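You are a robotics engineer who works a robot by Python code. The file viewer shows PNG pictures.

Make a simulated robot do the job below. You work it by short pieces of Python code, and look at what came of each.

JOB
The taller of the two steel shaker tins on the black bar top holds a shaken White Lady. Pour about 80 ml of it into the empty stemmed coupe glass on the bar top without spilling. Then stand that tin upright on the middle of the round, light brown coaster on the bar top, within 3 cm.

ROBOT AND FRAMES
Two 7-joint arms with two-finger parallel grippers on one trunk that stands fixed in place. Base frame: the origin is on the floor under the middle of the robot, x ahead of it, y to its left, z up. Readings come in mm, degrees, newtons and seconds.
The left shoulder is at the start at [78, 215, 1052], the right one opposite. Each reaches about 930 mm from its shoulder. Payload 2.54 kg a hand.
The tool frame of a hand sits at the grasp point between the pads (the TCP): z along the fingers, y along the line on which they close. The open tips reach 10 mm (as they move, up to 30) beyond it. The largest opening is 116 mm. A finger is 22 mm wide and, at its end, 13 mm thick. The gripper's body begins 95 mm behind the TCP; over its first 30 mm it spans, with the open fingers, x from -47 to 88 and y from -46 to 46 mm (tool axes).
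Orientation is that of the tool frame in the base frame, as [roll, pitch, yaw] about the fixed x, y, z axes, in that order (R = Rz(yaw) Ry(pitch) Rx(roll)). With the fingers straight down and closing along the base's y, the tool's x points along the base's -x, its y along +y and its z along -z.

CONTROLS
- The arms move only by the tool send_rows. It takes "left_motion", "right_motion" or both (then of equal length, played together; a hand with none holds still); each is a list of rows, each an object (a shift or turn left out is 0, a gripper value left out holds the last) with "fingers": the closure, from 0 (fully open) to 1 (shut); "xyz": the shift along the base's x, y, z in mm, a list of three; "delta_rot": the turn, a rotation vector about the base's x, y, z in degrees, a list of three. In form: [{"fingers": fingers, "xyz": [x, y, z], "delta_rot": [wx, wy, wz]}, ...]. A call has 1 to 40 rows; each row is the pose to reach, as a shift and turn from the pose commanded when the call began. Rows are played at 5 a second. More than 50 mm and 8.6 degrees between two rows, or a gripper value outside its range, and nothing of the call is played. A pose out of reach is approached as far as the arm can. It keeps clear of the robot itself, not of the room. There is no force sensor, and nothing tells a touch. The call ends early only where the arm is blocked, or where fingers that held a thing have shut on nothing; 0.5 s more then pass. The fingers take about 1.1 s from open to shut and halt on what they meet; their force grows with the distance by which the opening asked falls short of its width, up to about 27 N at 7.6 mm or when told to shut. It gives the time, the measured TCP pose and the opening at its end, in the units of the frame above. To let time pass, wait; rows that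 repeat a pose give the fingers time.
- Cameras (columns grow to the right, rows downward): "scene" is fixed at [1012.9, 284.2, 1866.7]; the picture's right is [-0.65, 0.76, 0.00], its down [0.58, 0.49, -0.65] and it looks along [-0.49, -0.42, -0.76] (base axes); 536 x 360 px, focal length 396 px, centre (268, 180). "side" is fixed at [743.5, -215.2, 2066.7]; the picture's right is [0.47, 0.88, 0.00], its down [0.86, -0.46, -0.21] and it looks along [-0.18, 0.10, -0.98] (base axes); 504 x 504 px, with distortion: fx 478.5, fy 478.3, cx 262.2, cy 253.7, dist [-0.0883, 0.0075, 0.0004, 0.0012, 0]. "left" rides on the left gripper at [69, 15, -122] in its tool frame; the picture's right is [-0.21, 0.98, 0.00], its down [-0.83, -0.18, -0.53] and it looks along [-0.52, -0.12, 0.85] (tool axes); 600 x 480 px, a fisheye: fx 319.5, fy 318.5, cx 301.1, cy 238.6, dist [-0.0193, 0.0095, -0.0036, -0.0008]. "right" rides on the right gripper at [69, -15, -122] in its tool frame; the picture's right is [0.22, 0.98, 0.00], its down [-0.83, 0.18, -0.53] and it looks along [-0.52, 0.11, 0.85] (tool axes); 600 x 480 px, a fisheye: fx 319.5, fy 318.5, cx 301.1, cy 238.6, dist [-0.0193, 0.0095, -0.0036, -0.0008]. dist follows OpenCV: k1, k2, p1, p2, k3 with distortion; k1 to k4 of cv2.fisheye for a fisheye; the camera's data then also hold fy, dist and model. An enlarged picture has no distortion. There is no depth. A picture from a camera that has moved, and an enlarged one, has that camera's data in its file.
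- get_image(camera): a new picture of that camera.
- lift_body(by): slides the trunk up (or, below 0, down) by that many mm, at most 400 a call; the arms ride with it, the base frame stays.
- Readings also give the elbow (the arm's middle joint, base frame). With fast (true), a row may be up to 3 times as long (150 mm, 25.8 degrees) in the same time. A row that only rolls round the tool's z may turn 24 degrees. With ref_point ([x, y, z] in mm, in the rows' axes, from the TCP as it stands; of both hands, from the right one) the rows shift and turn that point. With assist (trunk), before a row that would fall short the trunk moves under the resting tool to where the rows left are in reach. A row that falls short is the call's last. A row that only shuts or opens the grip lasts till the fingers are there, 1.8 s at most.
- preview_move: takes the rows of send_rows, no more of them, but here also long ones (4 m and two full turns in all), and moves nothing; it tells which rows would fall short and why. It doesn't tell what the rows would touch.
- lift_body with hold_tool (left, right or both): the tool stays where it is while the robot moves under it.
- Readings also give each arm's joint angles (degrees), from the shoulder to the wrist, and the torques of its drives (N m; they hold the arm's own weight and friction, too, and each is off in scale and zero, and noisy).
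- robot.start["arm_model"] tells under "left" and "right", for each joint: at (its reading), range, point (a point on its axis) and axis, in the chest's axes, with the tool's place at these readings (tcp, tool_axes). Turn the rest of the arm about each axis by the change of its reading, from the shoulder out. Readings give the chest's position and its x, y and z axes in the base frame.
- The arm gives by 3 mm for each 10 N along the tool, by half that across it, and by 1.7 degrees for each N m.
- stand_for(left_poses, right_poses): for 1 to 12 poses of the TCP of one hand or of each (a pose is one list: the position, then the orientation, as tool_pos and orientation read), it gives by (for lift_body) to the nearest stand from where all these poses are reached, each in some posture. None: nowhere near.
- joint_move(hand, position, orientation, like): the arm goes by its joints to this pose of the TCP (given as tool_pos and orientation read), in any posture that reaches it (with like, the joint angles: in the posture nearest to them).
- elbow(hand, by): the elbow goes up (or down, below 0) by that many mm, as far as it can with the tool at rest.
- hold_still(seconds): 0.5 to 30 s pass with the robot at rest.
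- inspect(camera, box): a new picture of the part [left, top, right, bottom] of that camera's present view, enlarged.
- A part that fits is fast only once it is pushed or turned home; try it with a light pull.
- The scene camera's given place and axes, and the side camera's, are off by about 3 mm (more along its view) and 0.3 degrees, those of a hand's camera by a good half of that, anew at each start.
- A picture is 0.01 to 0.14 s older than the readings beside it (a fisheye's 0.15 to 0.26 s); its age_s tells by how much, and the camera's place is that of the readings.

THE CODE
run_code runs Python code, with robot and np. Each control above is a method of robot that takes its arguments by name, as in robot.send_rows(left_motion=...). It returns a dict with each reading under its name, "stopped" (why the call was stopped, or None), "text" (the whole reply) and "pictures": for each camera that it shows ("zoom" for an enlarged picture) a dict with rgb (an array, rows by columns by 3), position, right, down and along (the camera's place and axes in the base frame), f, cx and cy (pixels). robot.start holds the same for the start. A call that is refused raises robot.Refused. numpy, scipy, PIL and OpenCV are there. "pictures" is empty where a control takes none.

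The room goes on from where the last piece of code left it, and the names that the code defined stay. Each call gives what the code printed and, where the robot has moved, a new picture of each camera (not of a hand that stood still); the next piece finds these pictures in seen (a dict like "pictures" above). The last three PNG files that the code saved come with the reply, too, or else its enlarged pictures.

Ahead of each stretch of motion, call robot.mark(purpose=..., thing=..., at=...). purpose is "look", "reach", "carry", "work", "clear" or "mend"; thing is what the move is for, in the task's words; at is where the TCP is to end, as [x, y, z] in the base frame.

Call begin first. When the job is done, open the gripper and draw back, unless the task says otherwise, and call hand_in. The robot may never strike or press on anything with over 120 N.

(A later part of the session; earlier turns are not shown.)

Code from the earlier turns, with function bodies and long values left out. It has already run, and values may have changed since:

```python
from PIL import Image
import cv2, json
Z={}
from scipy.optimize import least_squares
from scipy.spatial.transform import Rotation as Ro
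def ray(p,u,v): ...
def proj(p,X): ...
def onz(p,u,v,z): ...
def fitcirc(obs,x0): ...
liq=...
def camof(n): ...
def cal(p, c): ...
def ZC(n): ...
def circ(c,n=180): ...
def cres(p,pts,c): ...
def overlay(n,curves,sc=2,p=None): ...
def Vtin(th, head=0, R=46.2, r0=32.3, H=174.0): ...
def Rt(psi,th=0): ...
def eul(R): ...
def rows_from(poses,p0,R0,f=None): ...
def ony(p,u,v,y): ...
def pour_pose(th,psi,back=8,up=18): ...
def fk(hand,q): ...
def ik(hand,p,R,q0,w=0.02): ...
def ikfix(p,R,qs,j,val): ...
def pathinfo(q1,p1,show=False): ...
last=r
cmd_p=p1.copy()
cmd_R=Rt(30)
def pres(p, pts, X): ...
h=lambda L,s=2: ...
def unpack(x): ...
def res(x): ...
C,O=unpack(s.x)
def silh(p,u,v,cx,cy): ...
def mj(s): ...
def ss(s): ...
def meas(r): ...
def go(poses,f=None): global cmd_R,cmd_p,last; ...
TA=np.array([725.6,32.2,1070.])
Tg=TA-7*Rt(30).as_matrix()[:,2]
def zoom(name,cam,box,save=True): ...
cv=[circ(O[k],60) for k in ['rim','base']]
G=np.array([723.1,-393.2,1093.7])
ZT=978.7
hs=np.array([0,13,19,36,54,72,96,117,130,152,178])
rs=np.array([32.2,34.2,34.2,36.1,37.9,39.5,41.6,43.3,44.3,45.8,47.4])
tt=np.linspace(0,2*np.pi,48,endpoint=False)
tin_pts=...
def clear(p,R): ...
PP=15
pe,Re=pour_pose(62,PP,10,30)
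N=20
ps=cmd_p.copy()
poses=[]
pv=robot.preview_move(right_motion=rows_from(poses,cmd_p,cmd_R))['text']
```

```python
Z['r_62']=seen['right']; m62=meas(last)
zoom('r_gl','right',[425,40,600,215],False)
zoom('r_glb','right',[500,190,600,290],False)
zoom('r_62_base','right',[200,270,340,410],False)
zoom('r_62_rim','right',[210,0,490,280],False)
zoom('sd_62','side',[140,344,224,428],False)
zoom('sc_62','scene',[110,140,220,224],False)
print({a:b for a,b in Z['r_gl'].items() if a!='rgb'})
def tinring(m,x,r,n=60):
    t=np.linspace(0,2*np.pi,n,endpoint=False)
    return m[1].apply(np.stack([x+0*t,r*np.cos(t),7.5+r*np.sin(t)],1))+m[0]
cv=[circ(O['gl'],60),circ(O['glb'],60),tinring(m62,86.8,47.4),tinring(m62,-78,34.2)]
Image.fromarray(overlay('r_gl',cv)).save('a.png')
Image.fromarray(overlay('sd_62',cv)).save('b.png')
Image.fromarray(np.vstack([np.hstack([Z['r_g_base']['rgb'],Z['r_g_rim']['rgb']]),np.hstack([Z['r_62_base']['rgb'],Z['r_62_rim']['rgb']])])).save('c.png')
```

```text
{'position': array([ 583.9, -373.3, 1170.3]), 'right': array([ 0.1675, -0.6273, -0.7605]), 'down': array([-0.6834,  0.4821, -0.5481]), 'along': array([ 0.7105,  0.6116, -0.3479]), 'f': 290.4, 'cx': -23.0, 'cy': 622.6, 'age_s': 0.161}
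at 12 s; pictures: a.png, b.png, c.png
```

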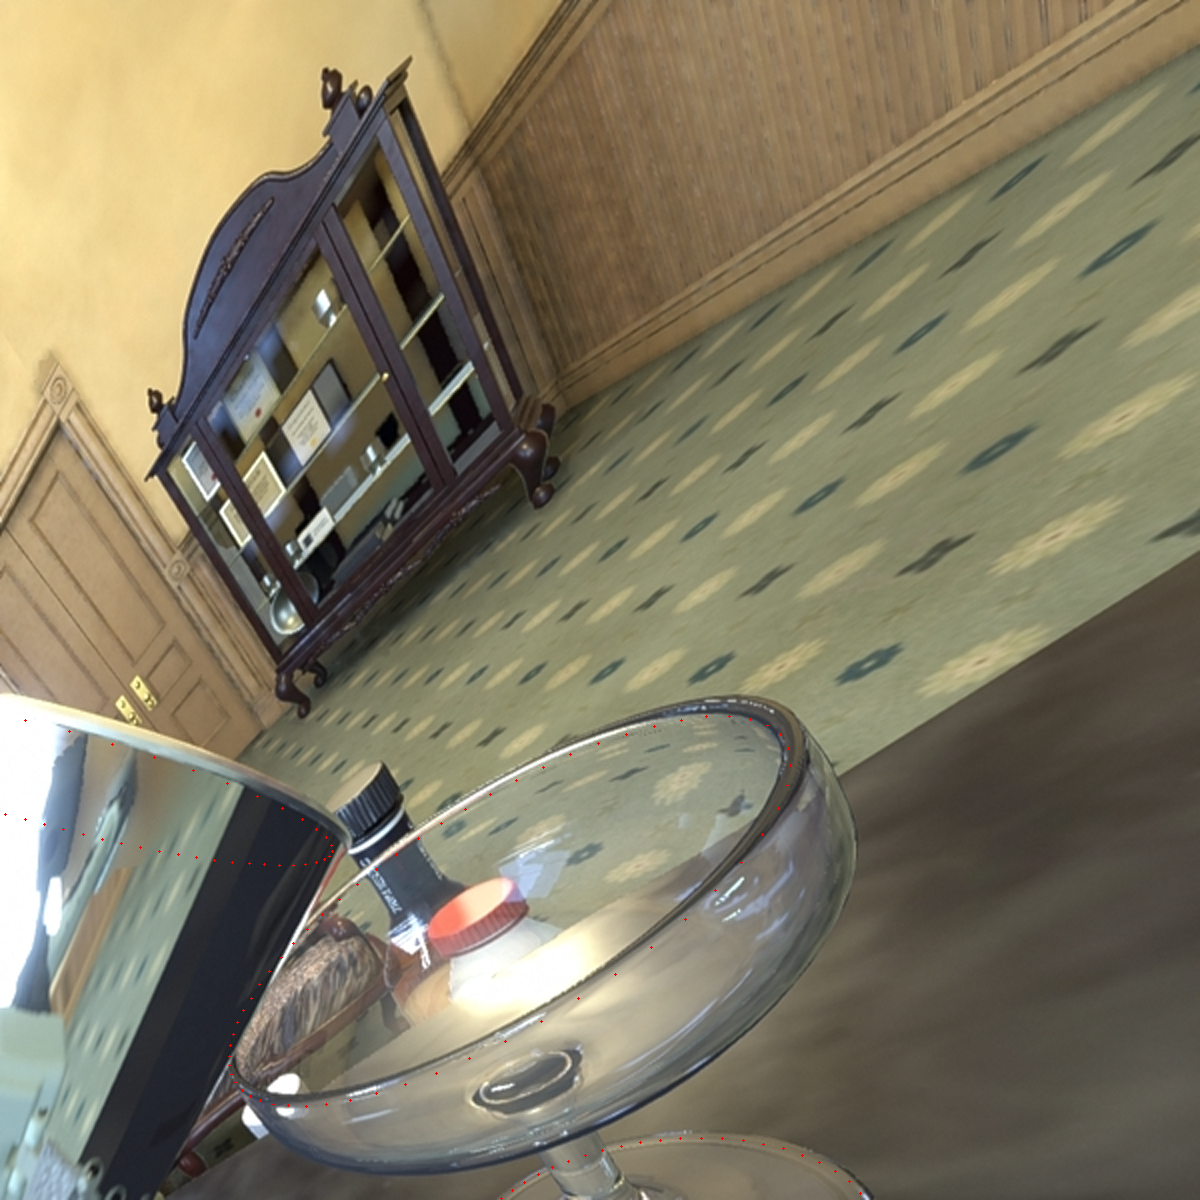

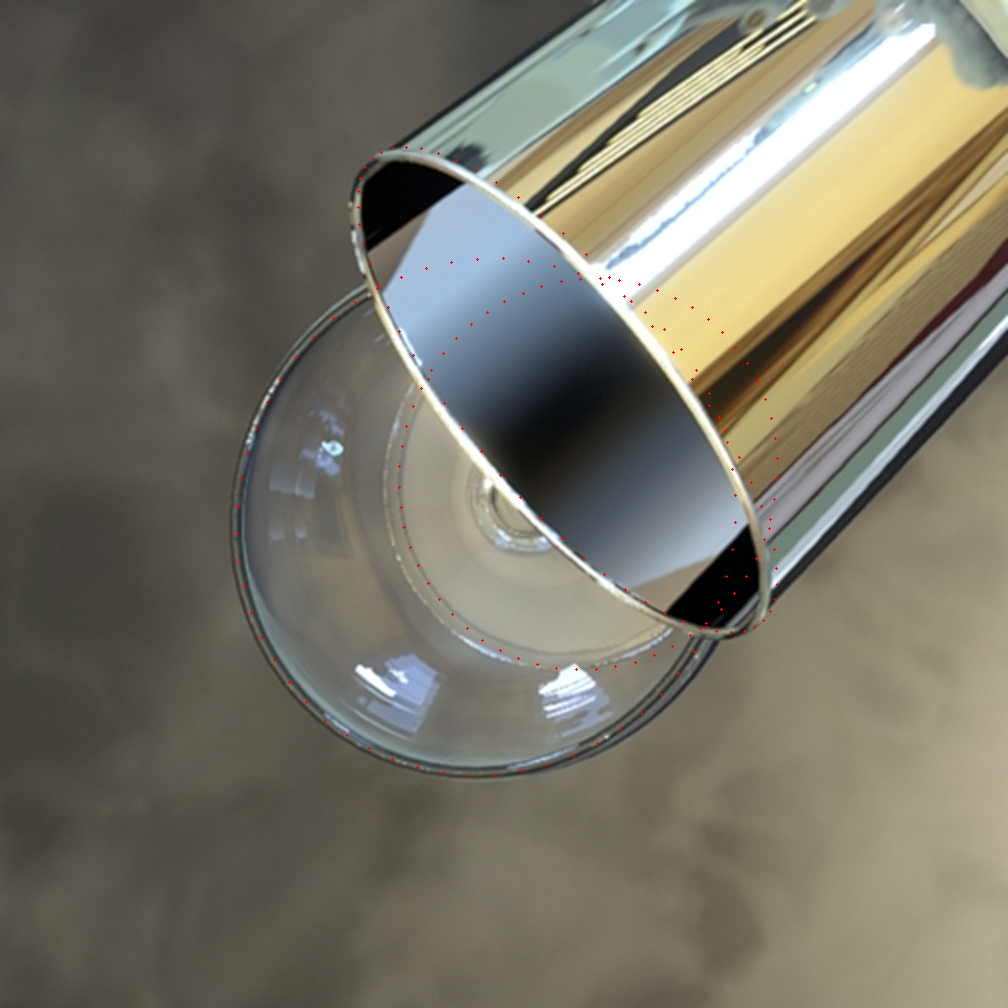

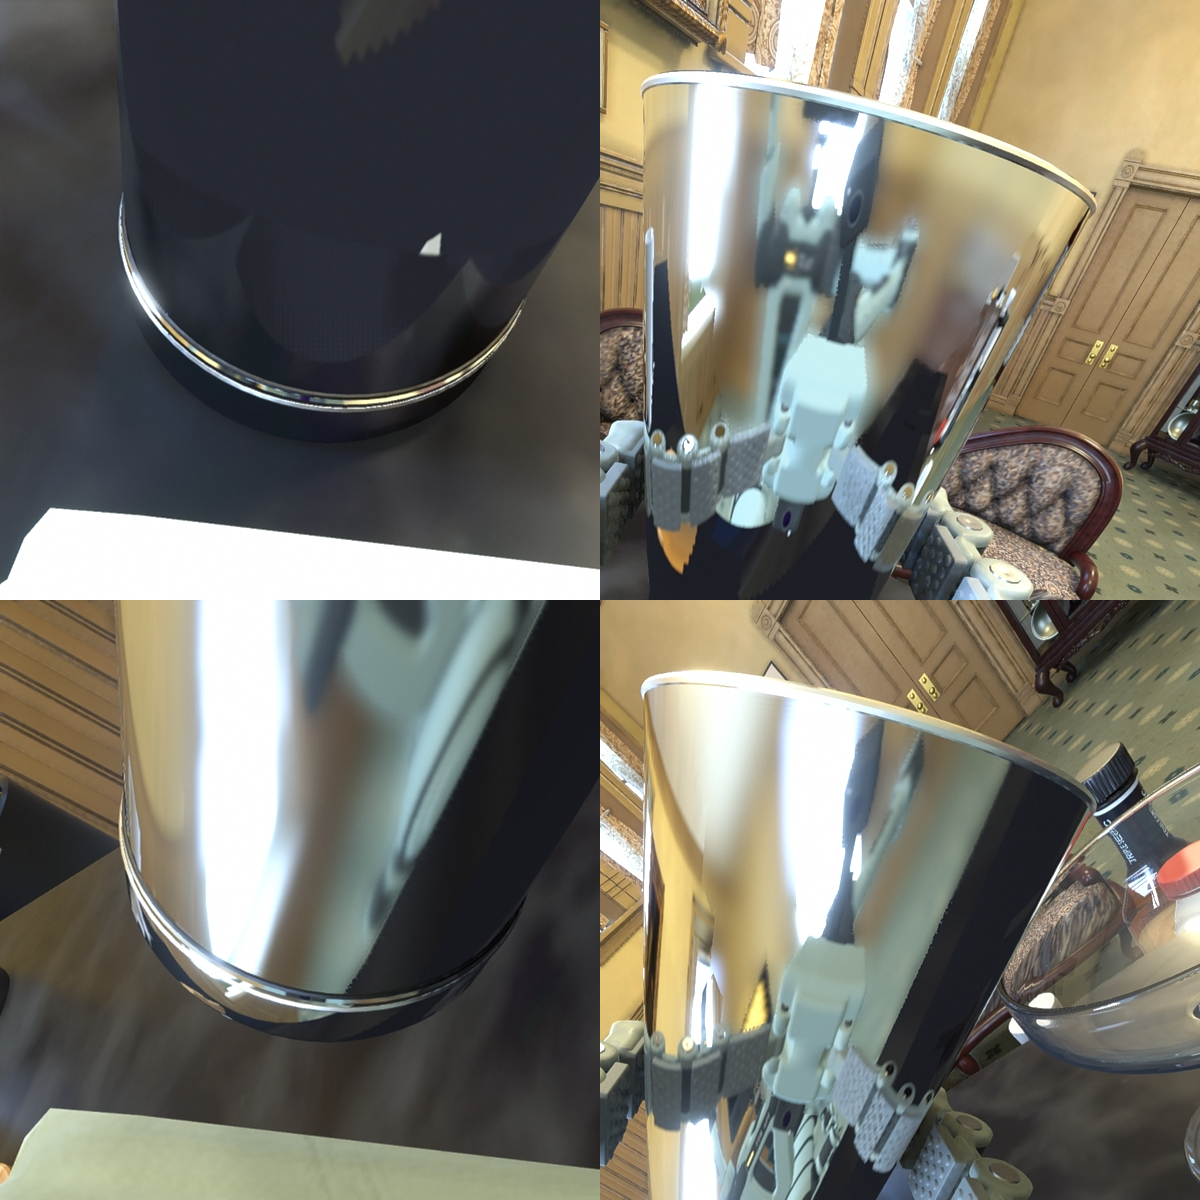

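```python
p=ZC('r_gl')
rimpts=h([(400,842),(480,789),(560,750),(640,719),(720,703),(770,711),(795,745),(780,800),(735,858),(670,920),(580,985),(480,1042),(380,1085),(300,1100),(255,1092),(235,1065)])
s=least_squares(lambda x:pres(p,rimpts,circ([*x,42.2])),G); gc=s.x; print(gc,s.fun.round(2))
sil=h([(807,730),(830,765),(848,802),(857,845),(853,890),(833,938),(795,988),(740,1040),(680,1084),(600,1128),(530,1153),(460,1169),(400,1174),(340,1168),(295,1152),(265,1130),(245,1100)])
ps_=ZC('sc_gl')
sil2=[((u+350)/3,v/3) for u,v in [(104,445),(118,490),(145,540),(190,587),(250,625),(320,648),(390,655),(470,645),(550,615),(620,567),(675,508),(712,440),(728,370),(720,310),(700,260)]]
def env(p,sil,c,zs):
    out=[]
    for z in zs:
        out.append([np.hypot(*(onz(p,u,v,c[2]+z)[:2]-c[:2])) for u,v in sil])
    return np.array(out)
zs=np.arange(0,-46,-2.)
E1=env(p,sil,gc,zs); E2=env(ps_,sil2,G,zs)
for z,a,b in zip(zs,E1,E2): print(z,a.min().round(1),a.argmin(),b.min().round(1),b.argmin())
# ring at the stem's top
for nm,pp_,c,pts in [('r',p,gc,h([(474,1098),(495,1072),(540,1052),(578,1050),(580,1070),(550,1098),(505,1114)])),('sc',ps_,G,[((u+350)/3,v/3) for u,v in [(416,540),(440,565),(480,562),(520,540),(530,515),(500,487),(460,493),(428,513)]])]:
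    s=least_squares(lambda x:pres(pp_,pts,circ([c[0],c[1],c[2]+x[0],x[1]])),[-40,8]); print(nm,s.x,s.fun.round(1))
def upright(p,target,f=1500,W=1200,H=1000):
    a=np.array(target,float)-p['position']; a/=np.linalg.norm(a); rr=np.cross(a,[0,0,1.]); rr/=np.linalg.norm(rr); d=np.cross(a,rr)
    u,v=np.meshgrid(np.arange(W)+.5,np.arange(H)+.5)
    X=p['position']+100*(a+((u-W/2)/f)[...,None]*rr+((v-H/2)/f)[...,None]*d).reshape(-1,3)
    m=(proj(p,X).reshape(H,W,2)-.5).astype(np.float32)
    return dict(rgb=cv2.remap(p['rgb'],m[...,0],m[...,1],cv2.INTER_CUBIC),position=p['position'],right=rr,down=d,along=a,f=f,cx=W/2,cy=H/2)
zoom('r_gl2','right',[450,100,598,215],False)
U0=upright(ZC('r_gl2'),G-[0,0,15]); Image.fromarray(overlay(None,[circ([*gc,42.2],60)],1,U0)).save('a.png')
```

```text
[ 723.80211815 -394.19453138 1094.77232655] [ 0.27  0.41 -0.06 -0.05  0.02 -0.14  0.04  0.23 -0.14 -0.13 -0.32 -0.22
  0.41  0.52  0.28 -0.75]
0.0 43.3 0 44.1 14
-2.0 43.4 0 43.9 14
-4.0 43.8 0 43.8 14
-6.0 44.1 1 43.7 14
-8.0 44.2 1 43.7 14
-10.0 44.5 1 43.8 14
-12.0 44.7 2 44.0 14
-14.0 44.7 2 44.3 14
-16.0 44.9 2 44.3 13
-18.0 44.6 3 44.3 13
-20.0 44.5 3 43.9 11
-22.0 43.9 13 43.0 11
-24.0 42.9 13 42.1 11
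-26.0 41.9 12 40.8 10
-28.0 40.4 12 39.6 10
-30.0 38.8 11 38.1 9
-32.0 37.1 11 36.5 9
-34.0 35.2 10 35.0 9
-36.0 33.2 10 33.4 8
-38.0 31.3 10 31.7 8
-40.0 29.4 10 30.0 8
-42.0 27.5 10 28.2 8
-44.0 25.6 10 26.5 8
r [332.8369399  433.75951446] [-0. -0. -0. -0.  0.  0.  0.]
sc [-48.48447428   8.11857786] [ 0.5  0.1 -0.6 -0.1  0.4  0.1 -0.5 -0.2]
at 12 s; pictures: a.png
```

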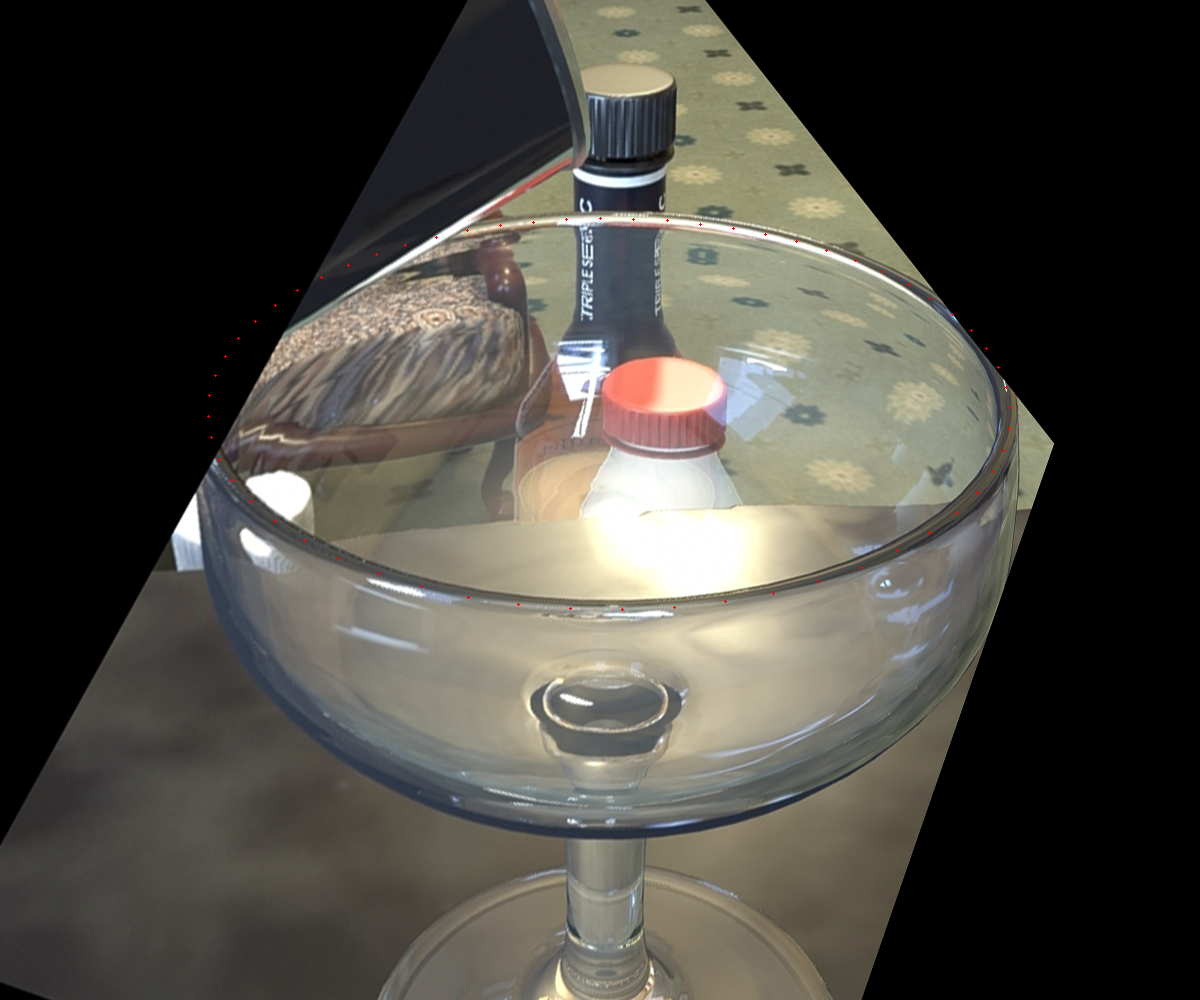

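```python
hi=np.array([0,19,36,54,72,96,117,130,152,178.5]); ri=np.array([32.0,34.2,36.1,37.9,39.5,41.6,43.3,44.3,45.8,47.3])-0.8
def Vtin(th,head=0,floor=3.):
    H=178.5; z=floor+(np.arange(800)+.5)/800*(H-floor); r=np.interp(z,hi,ri); t=np.radians(th)
    c=np.clip((ri[-1]-((H-z)*np.cos(t)+head)/np.sin(t))/r,-1,1)
    return (r*r*(np.arccos(c)-c*np.sqrt(1-c*c))).sum()*(H-floor)/800/1000
def Vup(hh,floor=3.):
    z=np.linspace(floor,hh,200); return np.pi*(np.interp(z,hi,ri)**2).mean()*(hh-floor)/1000
for n in liq:
    s=least_squares(lambda x:pres(ZC(n),liq[n],circ([*O['rim'][:2],ZT+x[0],np.interp(x[0],hi,ri)])),[40]); print(n,s.x,[round(Vup(s.x[0],fl)) for fl in (2,4,8)])
for th in np.arange(72,83,1.): print(th,round(Vtin(th),1),round(Vtin(th,1),1),round(Vtin(th,0,8),1))
gd=np.array([0,10,14,16,18,20,22,24,26,28,30,32,34,36,38,40,42,43.5]); gr=np.array([41.3,42.3,42.6,42.7,42.5,42.1,41.4,40.4,39.2,37.7,36,34.2,31.8,28.8,25,20,13,0])
def Vgl(d):
    z=np.linspace(d,gd[-1],400); return np.pi*np.interp(z,gd,gr**2).mean()*(gd[-1]-d)/1000
print([(d,round(Vgl(d),1)) for d in range(0,42,4)])
print([clear(*pour_pose(th,PP,10,up)) for th,up in [(66,26),(70,22),(74,18),(78,16),(80,16)]])
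```

```text
sd_tin [41.85141219] [142, 136, 123]
sc_tin [41.86233642] [143, 136, 123]
72.0 199.0 210.6 188.0
73.0 179.0 190.4 169.0
74.0 159.5 170.6 150.5
75.0 140.5 151.3 132.6
76.0 122.1 132.5 115.2
77.0 104.4 114.4 98.5
78.0 87.5 97.1 82.6
79.0 71.4 80.5 67.5
80.0 56.4 64.9 53.3
81.0 42.5 50.4 40.2
82.0 29.8 37.0 28.3
[(0, np.float64(191.0)), (4, np.float64(169.4)), (8, np.float64(147.4)), (12, np.float64(125.0)), (16, np.float64(102.2)), (20, np.float64(79.6)), (24, np.float64(58.1)), (28, np.float64(38.9)), (32, np.float64(22.6)), (36, np.float64(10.0)), (40, np.float64(2.2))]
[(np.float64(82.4), np.float64(12.2)), (np.float64(90.3), np.float64(11.2)), (np.float64(98.5), np.float64(10.2)), (np.float64(108.8), np.float64(10.7)), (np.float64(115.0), np.float64(12.0))]
at 12 s; pictures: none, as the robot has not moved
```

```python
ths=[63,65,67.5,70,72,73.3,74.2,74.9,75.4,75.9,76.3,76.7,77.1,77.5,77.9,78.25,78.6,78.9,79.15,79.3]+[79.3]*8
poses=[pour_pose(th,PP,np.interp(th,[62,74],[10,9]),np.interp(th,[62,74,79],[30,19,16])) for th in ths]
pv=robot.preview_move(right_motion=rows_from(poses,cmd_p,cmd_R))['text']; print(pv); assert pv.startswith('every')
robot.mark(purpose='work',thing='pour about 80 ml of White Lady from the tin into the coupe glass',at=poses[-1][0].round(0).tolist())
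r=go(poses)
m1=meas(r); print('tilt',np.degrees(np.arccos(m1[1].as_matrix()[2,0])))
```

```text
every row is in reach
t 18.0 stopped None pos [ 688.6 -296.1 1139.5] err [-0.6 -0.5 -0.7] roterr(tool) [ 0.12 -0.1   0.  ] w 84.3 [88.1, 74.2, -73.2, 112.1, 34.3, -27.0, -42.7]
tilt 79.3
at 18 s; pictures: scene, right, side
```

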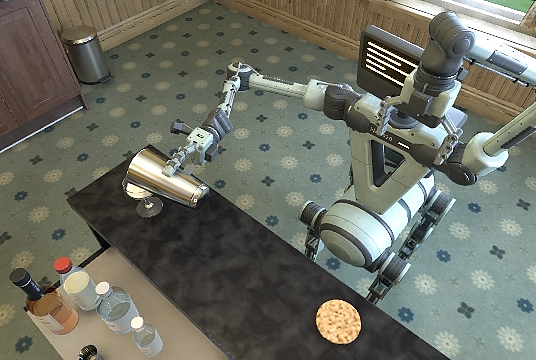

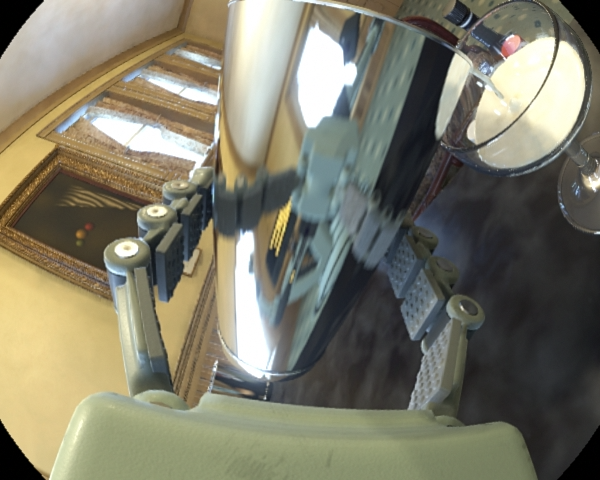

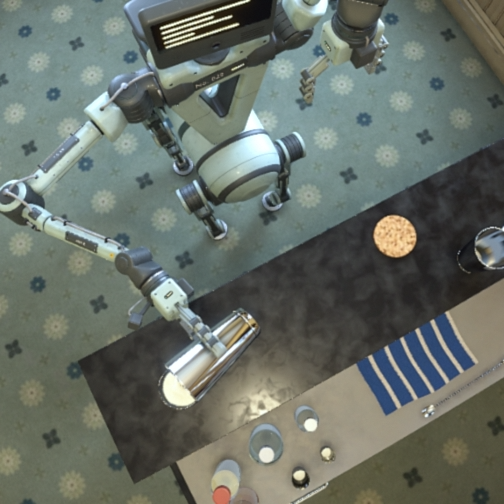

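```python
Z['r_p1f']=seen['right']
zoom('r_p1','right',[430,30,598,190],False)
zoom('sd_p1','side',[140,344,224,428],False)
zoom('sc_p1','scene',[110,162,176,224],False)
U1=upright(ZC('r_p1'),G-[0,0,15]); Image.fromarray(overlay(None,[circ([*gc,42.2],60)],1,U1)).save('a.png')
Image.fromarray(overlay('sd_p1',[])).save('b.png')
Image.fromarray(overlay('sc_p1',[],3)[:,350:1250]).save('c.png')
```

```text
at 23 s; pictures: a.png, b.png, c.png
```

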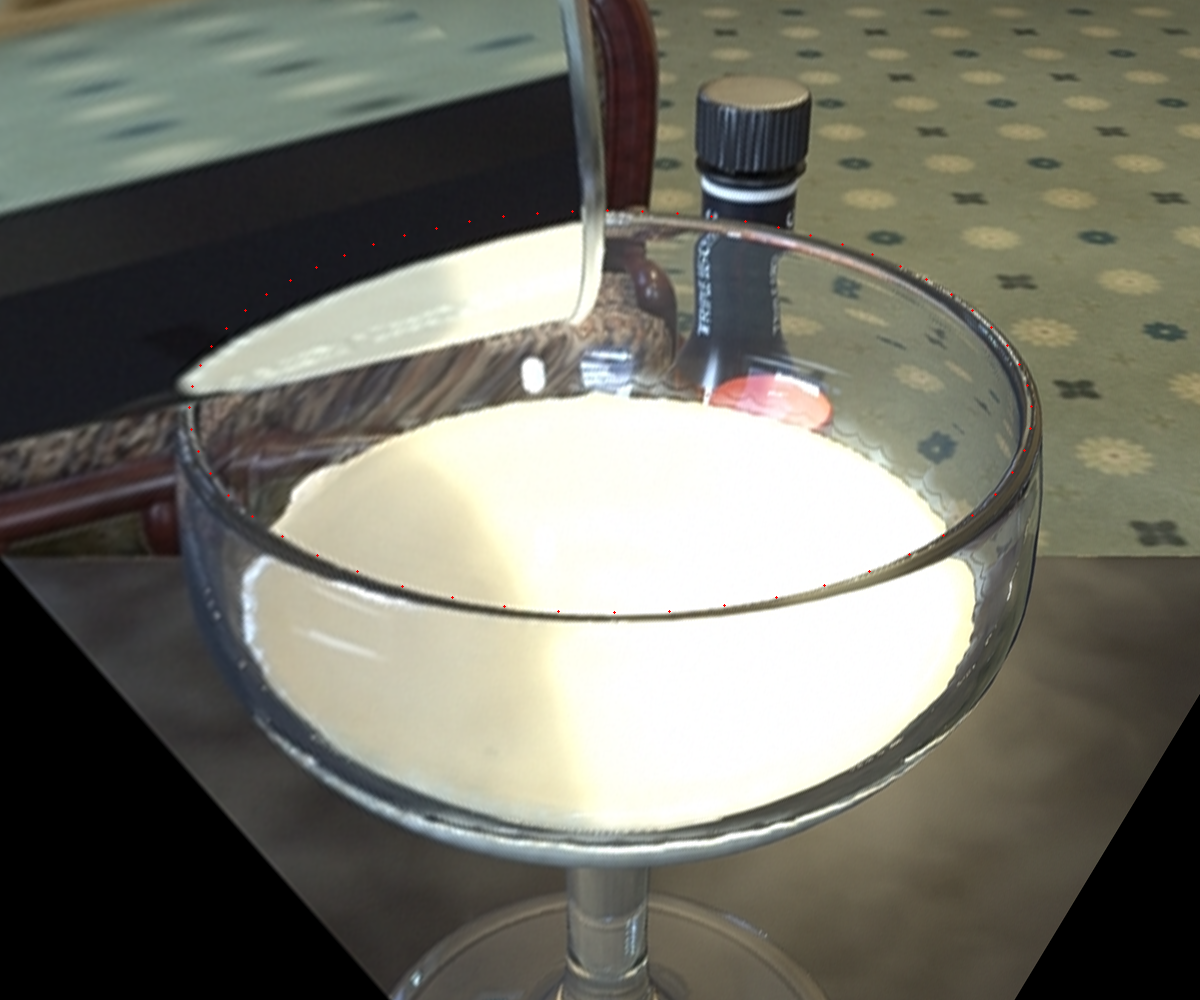

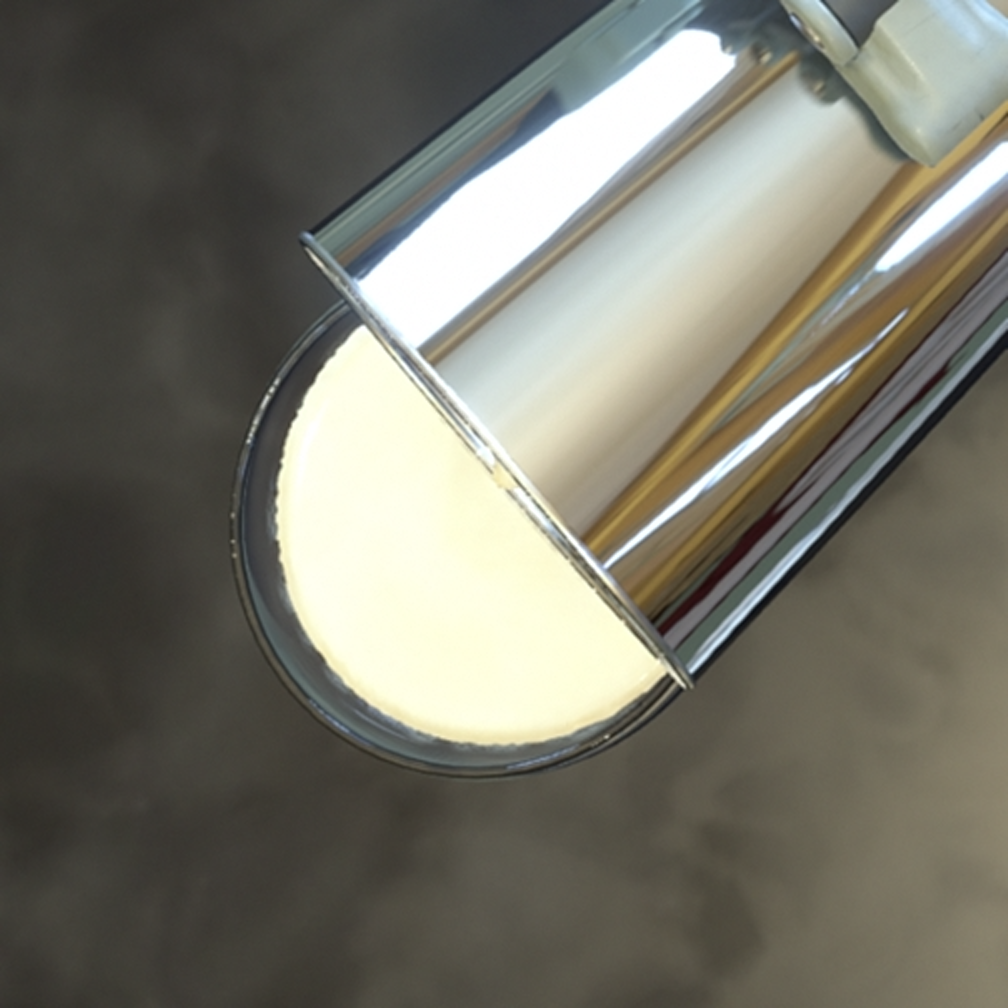

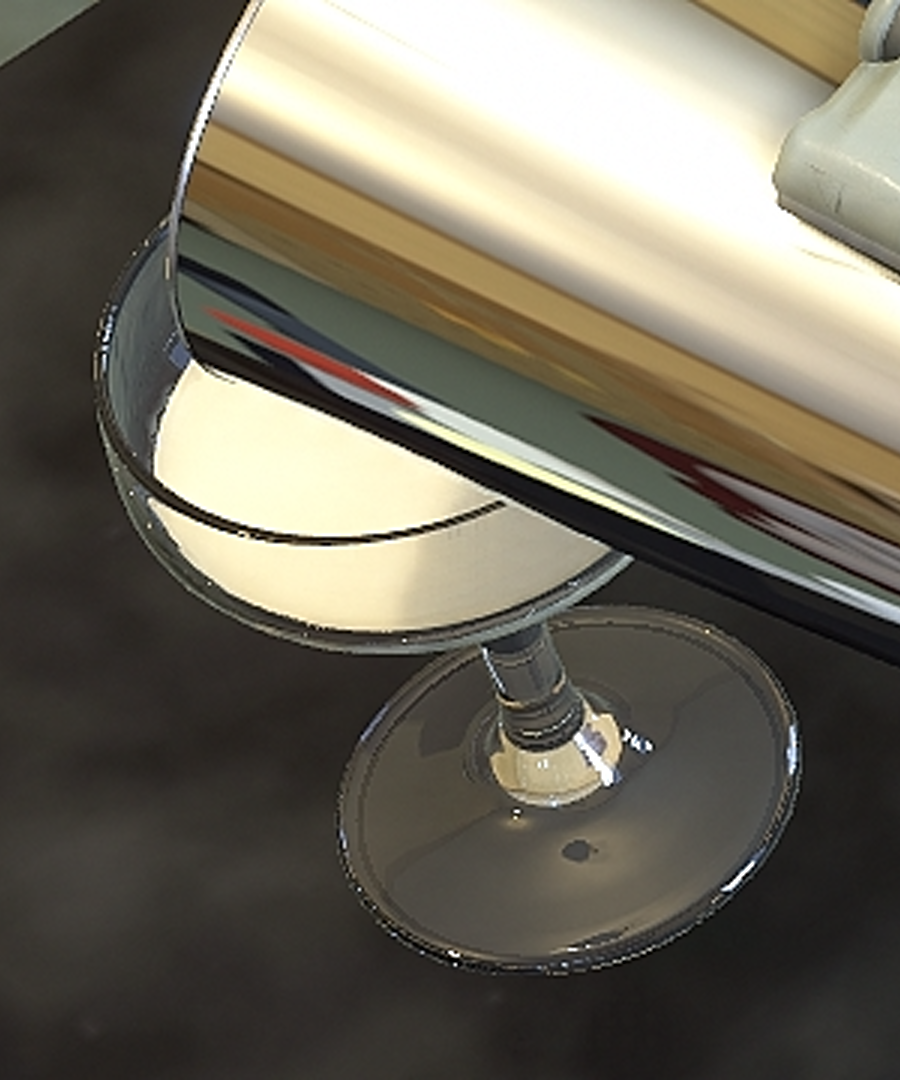

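```python
rim1=[(620,216),(700,220),(800,238),(900,273),(980,325),(1022,375),(1034,420),(1022,472),(985,518),(920,562),(830,596),(720,615),(615,620),(500,611),(400,592),(300,553),(230,505),(195,450),(190,415)]
s=least_squares(lambda x:pres(U1,rim1,circ([*x,42.2])),G); gc1=s.x; print(gc1,s.fun.round(1))
l1=[(275,525),(295,490),(330,466),(400,436),(480,410),(540,399),(620,395),(700,404),(830,440),(880,466),(920,497),(945,525)]
l1s=h([(360,326),(325,365),(297,412),(281,465),(277,520),(286,580),(310,640),(350,692),(400,724),(460,743),(520,744),(580,730),(630,703),(662,677)])
l1c=[((u+350)/3,v/3) for u,v in [(190,364),(170,395),(158,430),(154,465)]]
def lev(p,pts,c):
    s=least_squares(lambda x:pres(p,pts,circ([c[0],c[1],c[2]-x[0],x[1]])),[24,40]); return s.x.round(2),s.fun.round(1)
print('hand',lev(U1,l1,gc1))
rs_=h([(340,303),(290,357),(250,435),(234,520),(245,600),(280,670),(335,728),(400,762),(470,774),(540,766),(605,738)])
s=least_squares(lambda x:pres(ZC('sd_p1'),rs_,circ([*x,G[2],42.2])),G[:2]); gs=np.r_[s.x,G[2]]; print(gs,s.fun.round(1))
print('side',lev(ZC('sd_p1'),l1s,gs))
s=least_squares(lambda x:np.r_[pres(U1,l1,circ([*gc1[:2],gc1[2]-x[0],x[1]])),pres(ZC('sd_p1'),l1s,circ([*gs[:2],gs[2]-x[0],x[1]])),pres(ZC('sc_p1'),l1c,circ([*G[:2],G[2]-x[0],x[1]]))],[24,40]); print('all',s.x,s.fun.round(1),Vgl(s.x[0]))
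sil1=[(178,470),(182,550),(198,620),(230,690),(280,752),(350,806),(440,845),(530,863),(610,867),(700,860),(790,836),(870,798),(940,745),(995,680),(1025,615),(1040,540),(1043,460)]
lsil=[(250,600),(262,660),(300,715),(360,765),(440,803),(520,824),(610,831),(700,822),(780,800),(860,762),(925,708),(965,645),(974,600)]
zs=np.arange(-10,-44,-2.)
for z,a,b in zip(zs,env(U1,sil1,gc1,zs),env(U1,lsil,gc1,zs)): print(z,a.min().round(1),a.argmin(),b.min().round(1),b.argmin())
for pts in [[(529,705),(560,679),(605,672),(655,680),(684,703)],[(546,703),(560,722),(605,732),(650,724),(669,704),(650,684),(605,678),(562,685)],[(525,690),(550,662),(605,650),(660,662),(690,690)]]:
    s=least_squares(lambda x:pres(U0,pts,circ([gc[0],gc[1],gc[2]+x[0],x[1]])),[-45,8],bounds=([-60,2],[-30,15])); print(s.x,s.fun.round(1))
```

```text
[ 723.27173153 -394.42216986 1094.18549095] [ 0.   0.1 -0.  -0.1 -0.3 -0.1 -0.   0.2  0.2  0.3  0.2 -0.1 -0.2 -0.4
 -0.2 -0.1  0.1  0.1  0.1]
hand (array([24.96, 40.58]), array([-0.2,  0.8,  0.5, -0.2, -0.1,  0. ,  0.1, -0.2, -0.1, -0.1, -0.2,
       -0.3]))
[ 722.60806796 -393.53124085 1093.7       ] [ 0.8  0.2 -0.2 -0.  -0.  -0.2 -0.   0.1  0.1  0.3  0.4]
side (array([23.87, 40.17]), array([-0.1, -0.2, -0.1, -0.2, -0.3, -0.3,  0.1,  0.6,  0.3,  0.2,  0. ,
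        0. , -0.1, -0. ]))
all [24.57605719 40.40902931] [-0.3  0.7  0.3 -0.4 -0.3 -0.2 -0.1 -0.4 -0.3 -0.3 -0.3 -0.4 -0.3 -0.4
 -0.2 -0.3 -0.4 -0.4 -0.   0.5  0.2  0.1 -0.2 -0.2 -0.3 -0.3  0.8  1.
  0.9  0.7] 55.19190576856335
-10.0 44.6 15 42.0 12
-12.0 44.7 15 41.1 12
-14.0 44.9 15 40.4 12
-16.0 44.9 14 39.8 12
-18.0 44.6 14 39.5 12
-20.0 44.5 13 39.3 0
-22.0 43.8 13 39.3 0
-24.0 43.1 12 39.2 10
-26.0 42.0 12 38.2 9
-28.0 40.8 11 36.7 8
-30.0 39.4 10 34.9 7
-32.0 37.8 8 33.0 7
-34.0 35.9 8 31.1 7
-36.0 34.0 8 29.2 6
-38.0 32.1 8 27.2 6
-40.0 30.2 8 25.2 6
-42.0 28.3 8 23.2 6
[-50.71998851  10.84002286] [-0.   0.1 -0.2  0.1  0. ]
[-46.97930315   6.77557203] [ 0.9  0.  -1.  -0.2  0.9 -0.1 -1.2 -0.1]
[-47.05241322  10.7756875 ] [-0.1  0.2 -0.1 -0.1  0. ]
at 23 s; pictures: none, as the robot has not moved
```

```python
ths=[79.5,79.85,80.2,80.45,80.6]+[80.6]*8
poses=[pour_pose(th,PP,9,16) for th in ths]
robot.mark(purpose='work',thing='pour about 80 ml of White Lady from the tin into the coupe glass',at=poses[-1][0].round(0).tolist())
r=go(poses)
m2=meas(r); print('tilt',np.degrees(np.arccos(m2[1].as_matrix()[2,0])))
```

```text
t 25.9 stopped None pos [ 688.8 -296.2 1143.3] err [-0.6  0.1  1. ] roterr(tool) [-0.07 -0.2  -0.3 ] w 84.3 [88.4, 74.1, -73.0, 112.0, 35.4, -27.3, -42.6]
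tilt 80.30000000000001
at 26 s; pictures: scene, side
```

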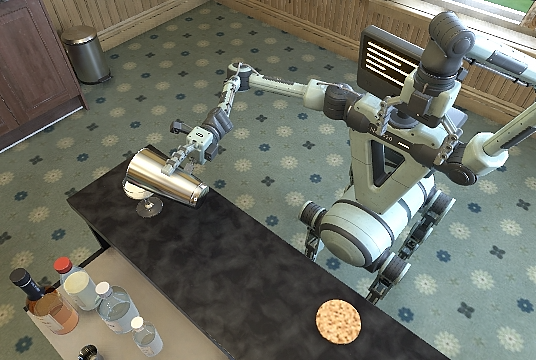

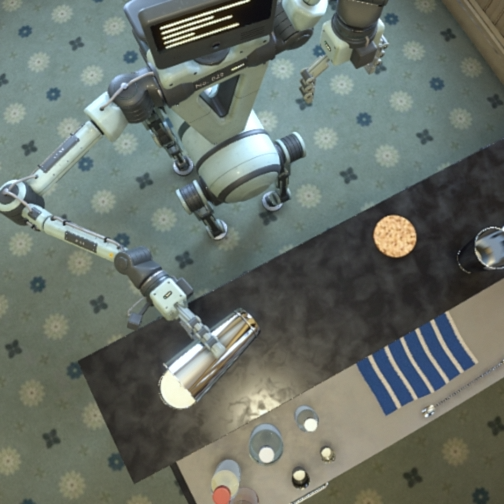

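```python
zoom('r_p2','right',[430,30,598,190],False)
zoom('sd_p2','side',[140,344,224,428],False)
zoom('sc_p2','scene',[110,162,176,224],False)
U2=upright(ZC('r_p2'),G-[0,0,15]); Image.fromarray(overlay(None,[circ([*gc1,42.2],60),circ([*gc1[:2],gc1[2]-21.4,42.0],60)],1,U2)).save('a.png')
Image.fromarray(overlay('sd_p2',[])).save('b.png')
```

```text
at 29 s; pictures: a.png, b.png
```

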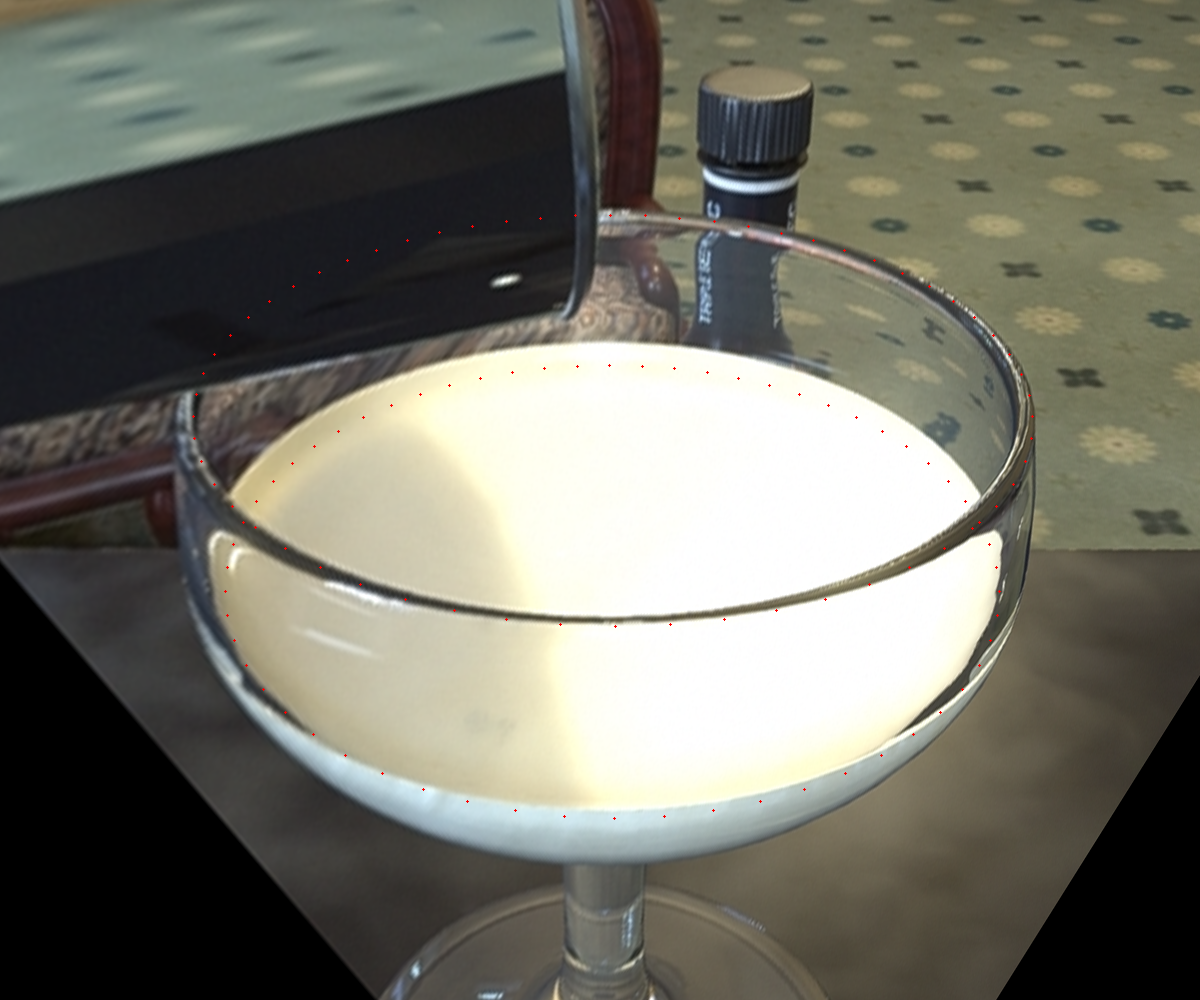

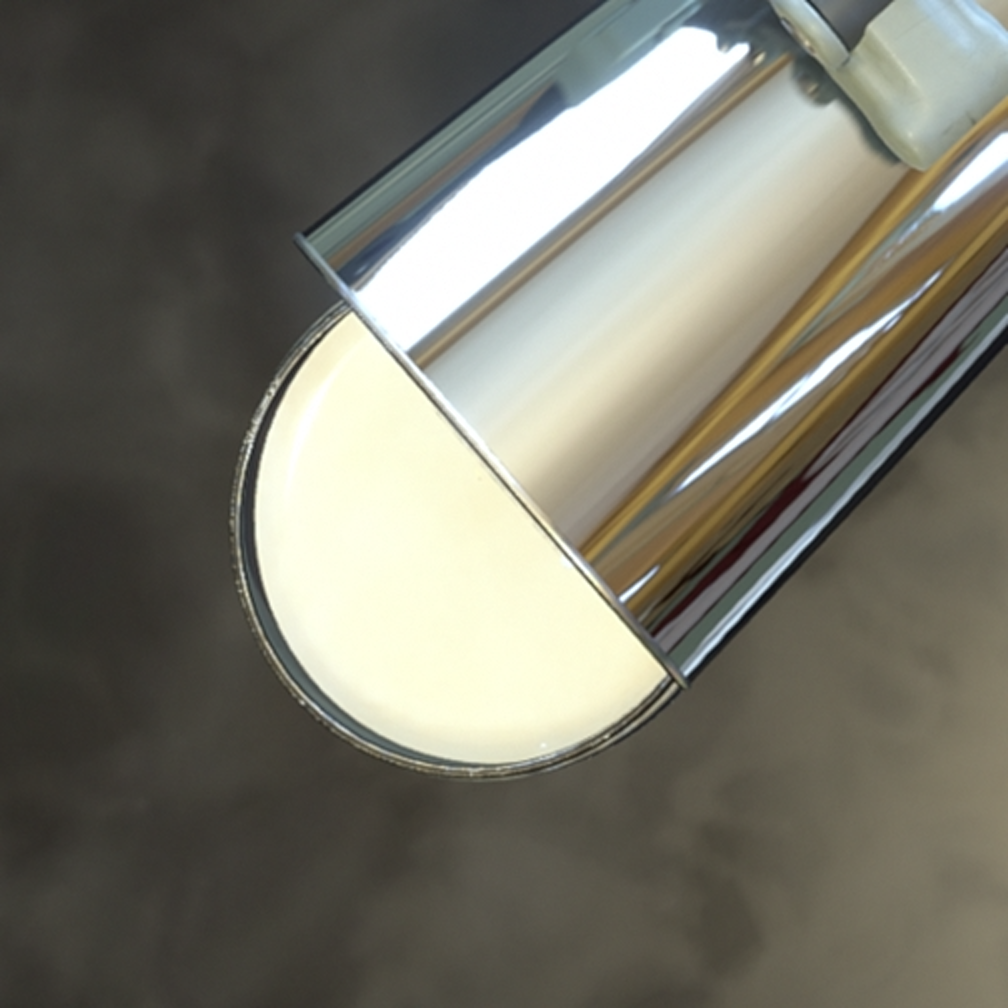

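```python
rim2=[(620,216),(700,221),(800,240),(900,275),(975,322),(1015,372),(1027,420),(1015,472),(980,518),(920,561),(830,595),(720,616),(615,621),(500,613),(400,594),(300,556),(225,506),(190,450),(185,415)]
s=least_squares(lambda x:pres(U2,rim2,circ([*x,42.2])),G); gc2=s.x; print(gc2,s.fun.round(1))
l2=[(232,492),(265,450),(320,410),(400,374),(500,349),(600,342),(700,348),(800,371),(880,404),(940,445),(980,492)]
l2n=[(320,738),(400,778),(500,802),(610,810),(720,801),(820,773),(890,740)]
print('far',lev(U2,l2,gc2)); print('far+near',lev(U2,l2+l2n,gc2))
l2s=h([(352,312),(310,352),(280,400),(260,460),(255,520),(264,580),(292,645),(340,702),(400,742),(460,761),(520,763),(580,747)])
print('side',lev(ZC('sd_p2'),l2s,gs))
def cap(d,a=42.9,b=29.5,dc=15):
    hh=dc+b-d; return np.pi*a*a*hh*hh*(3*b-hh)/(3*b*b)/1000
print([(d,round(cap(d),1),round(Vgl(d),1)) for d in [18,19,20,21,22,23,24]], Vtin(80.3),Vtin(79.3))
zoom('r_p2b','right',[470,25,590,125],False)
Image.fromarray(overlay('sc_p2',[],3)[:,350:1250]).save('c.png')
im=U2['rgb'].astype(float); Image.fromarray(np.clip((im[330:760,170:700]-150)*2.4,0,255).astype('uint8')).resize((1060,860)).save('a.png')
im=Z['sd_p2']['rgb'].astype(float); Image.fromarray(np.clip((im[130:400,100:370]-170)*3,0,255).astype('uint8')).resize((1080,1080)).save('b.png')
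```

```text
[ 723.37907789 -393.91025798 1094.25868023] [-0.2 -0.2 -0.3 -0.2 -0.1 -0.   0.   0.2  0.3  0.4  0.1 -0.1 -0.4 -0.5
 -0.3 -0.2  0.2  0.2  0.3]
far (array([18.32, 42.72]), array([-0. ,  0.1,  0. ,  0. ,  0. , -0.1, -0. , -0.1,  0. ,  0. , -0.1]))
far+near (array([18.98, 43.5 ]), array([-0.3,  0. ,  0.1,  0.1,  0.2,  0.1,  0.2,  0.1,  0.1, -0. , -0.3,
       -0.1,  0.3,  0.2,  0.1,  0.2, -0.1, -0.3]))
side (array([20.79, 42.82]), array([-0.3,  0.2,  0.3,  0.3,  0.2, -0. , -0.2, -0.4, -0.2,  0.1,  0.2,
       -0.1]))
[(18, 96.4, np.float64(90.8)), (19, 90.7, np.float64(85.2)), (20, 85.1, np.float64(79.6)), (21, 79.5, np.float64(74.1)), (22, 74.0, np.float64(68.6)), (23, 68.6, np.float64(63.3)), (24, 63.3, np.float64(58.1))] 52.08248064786106 66.81396872650109
at 29 s; pictures: c.png, a.png, b.png
```

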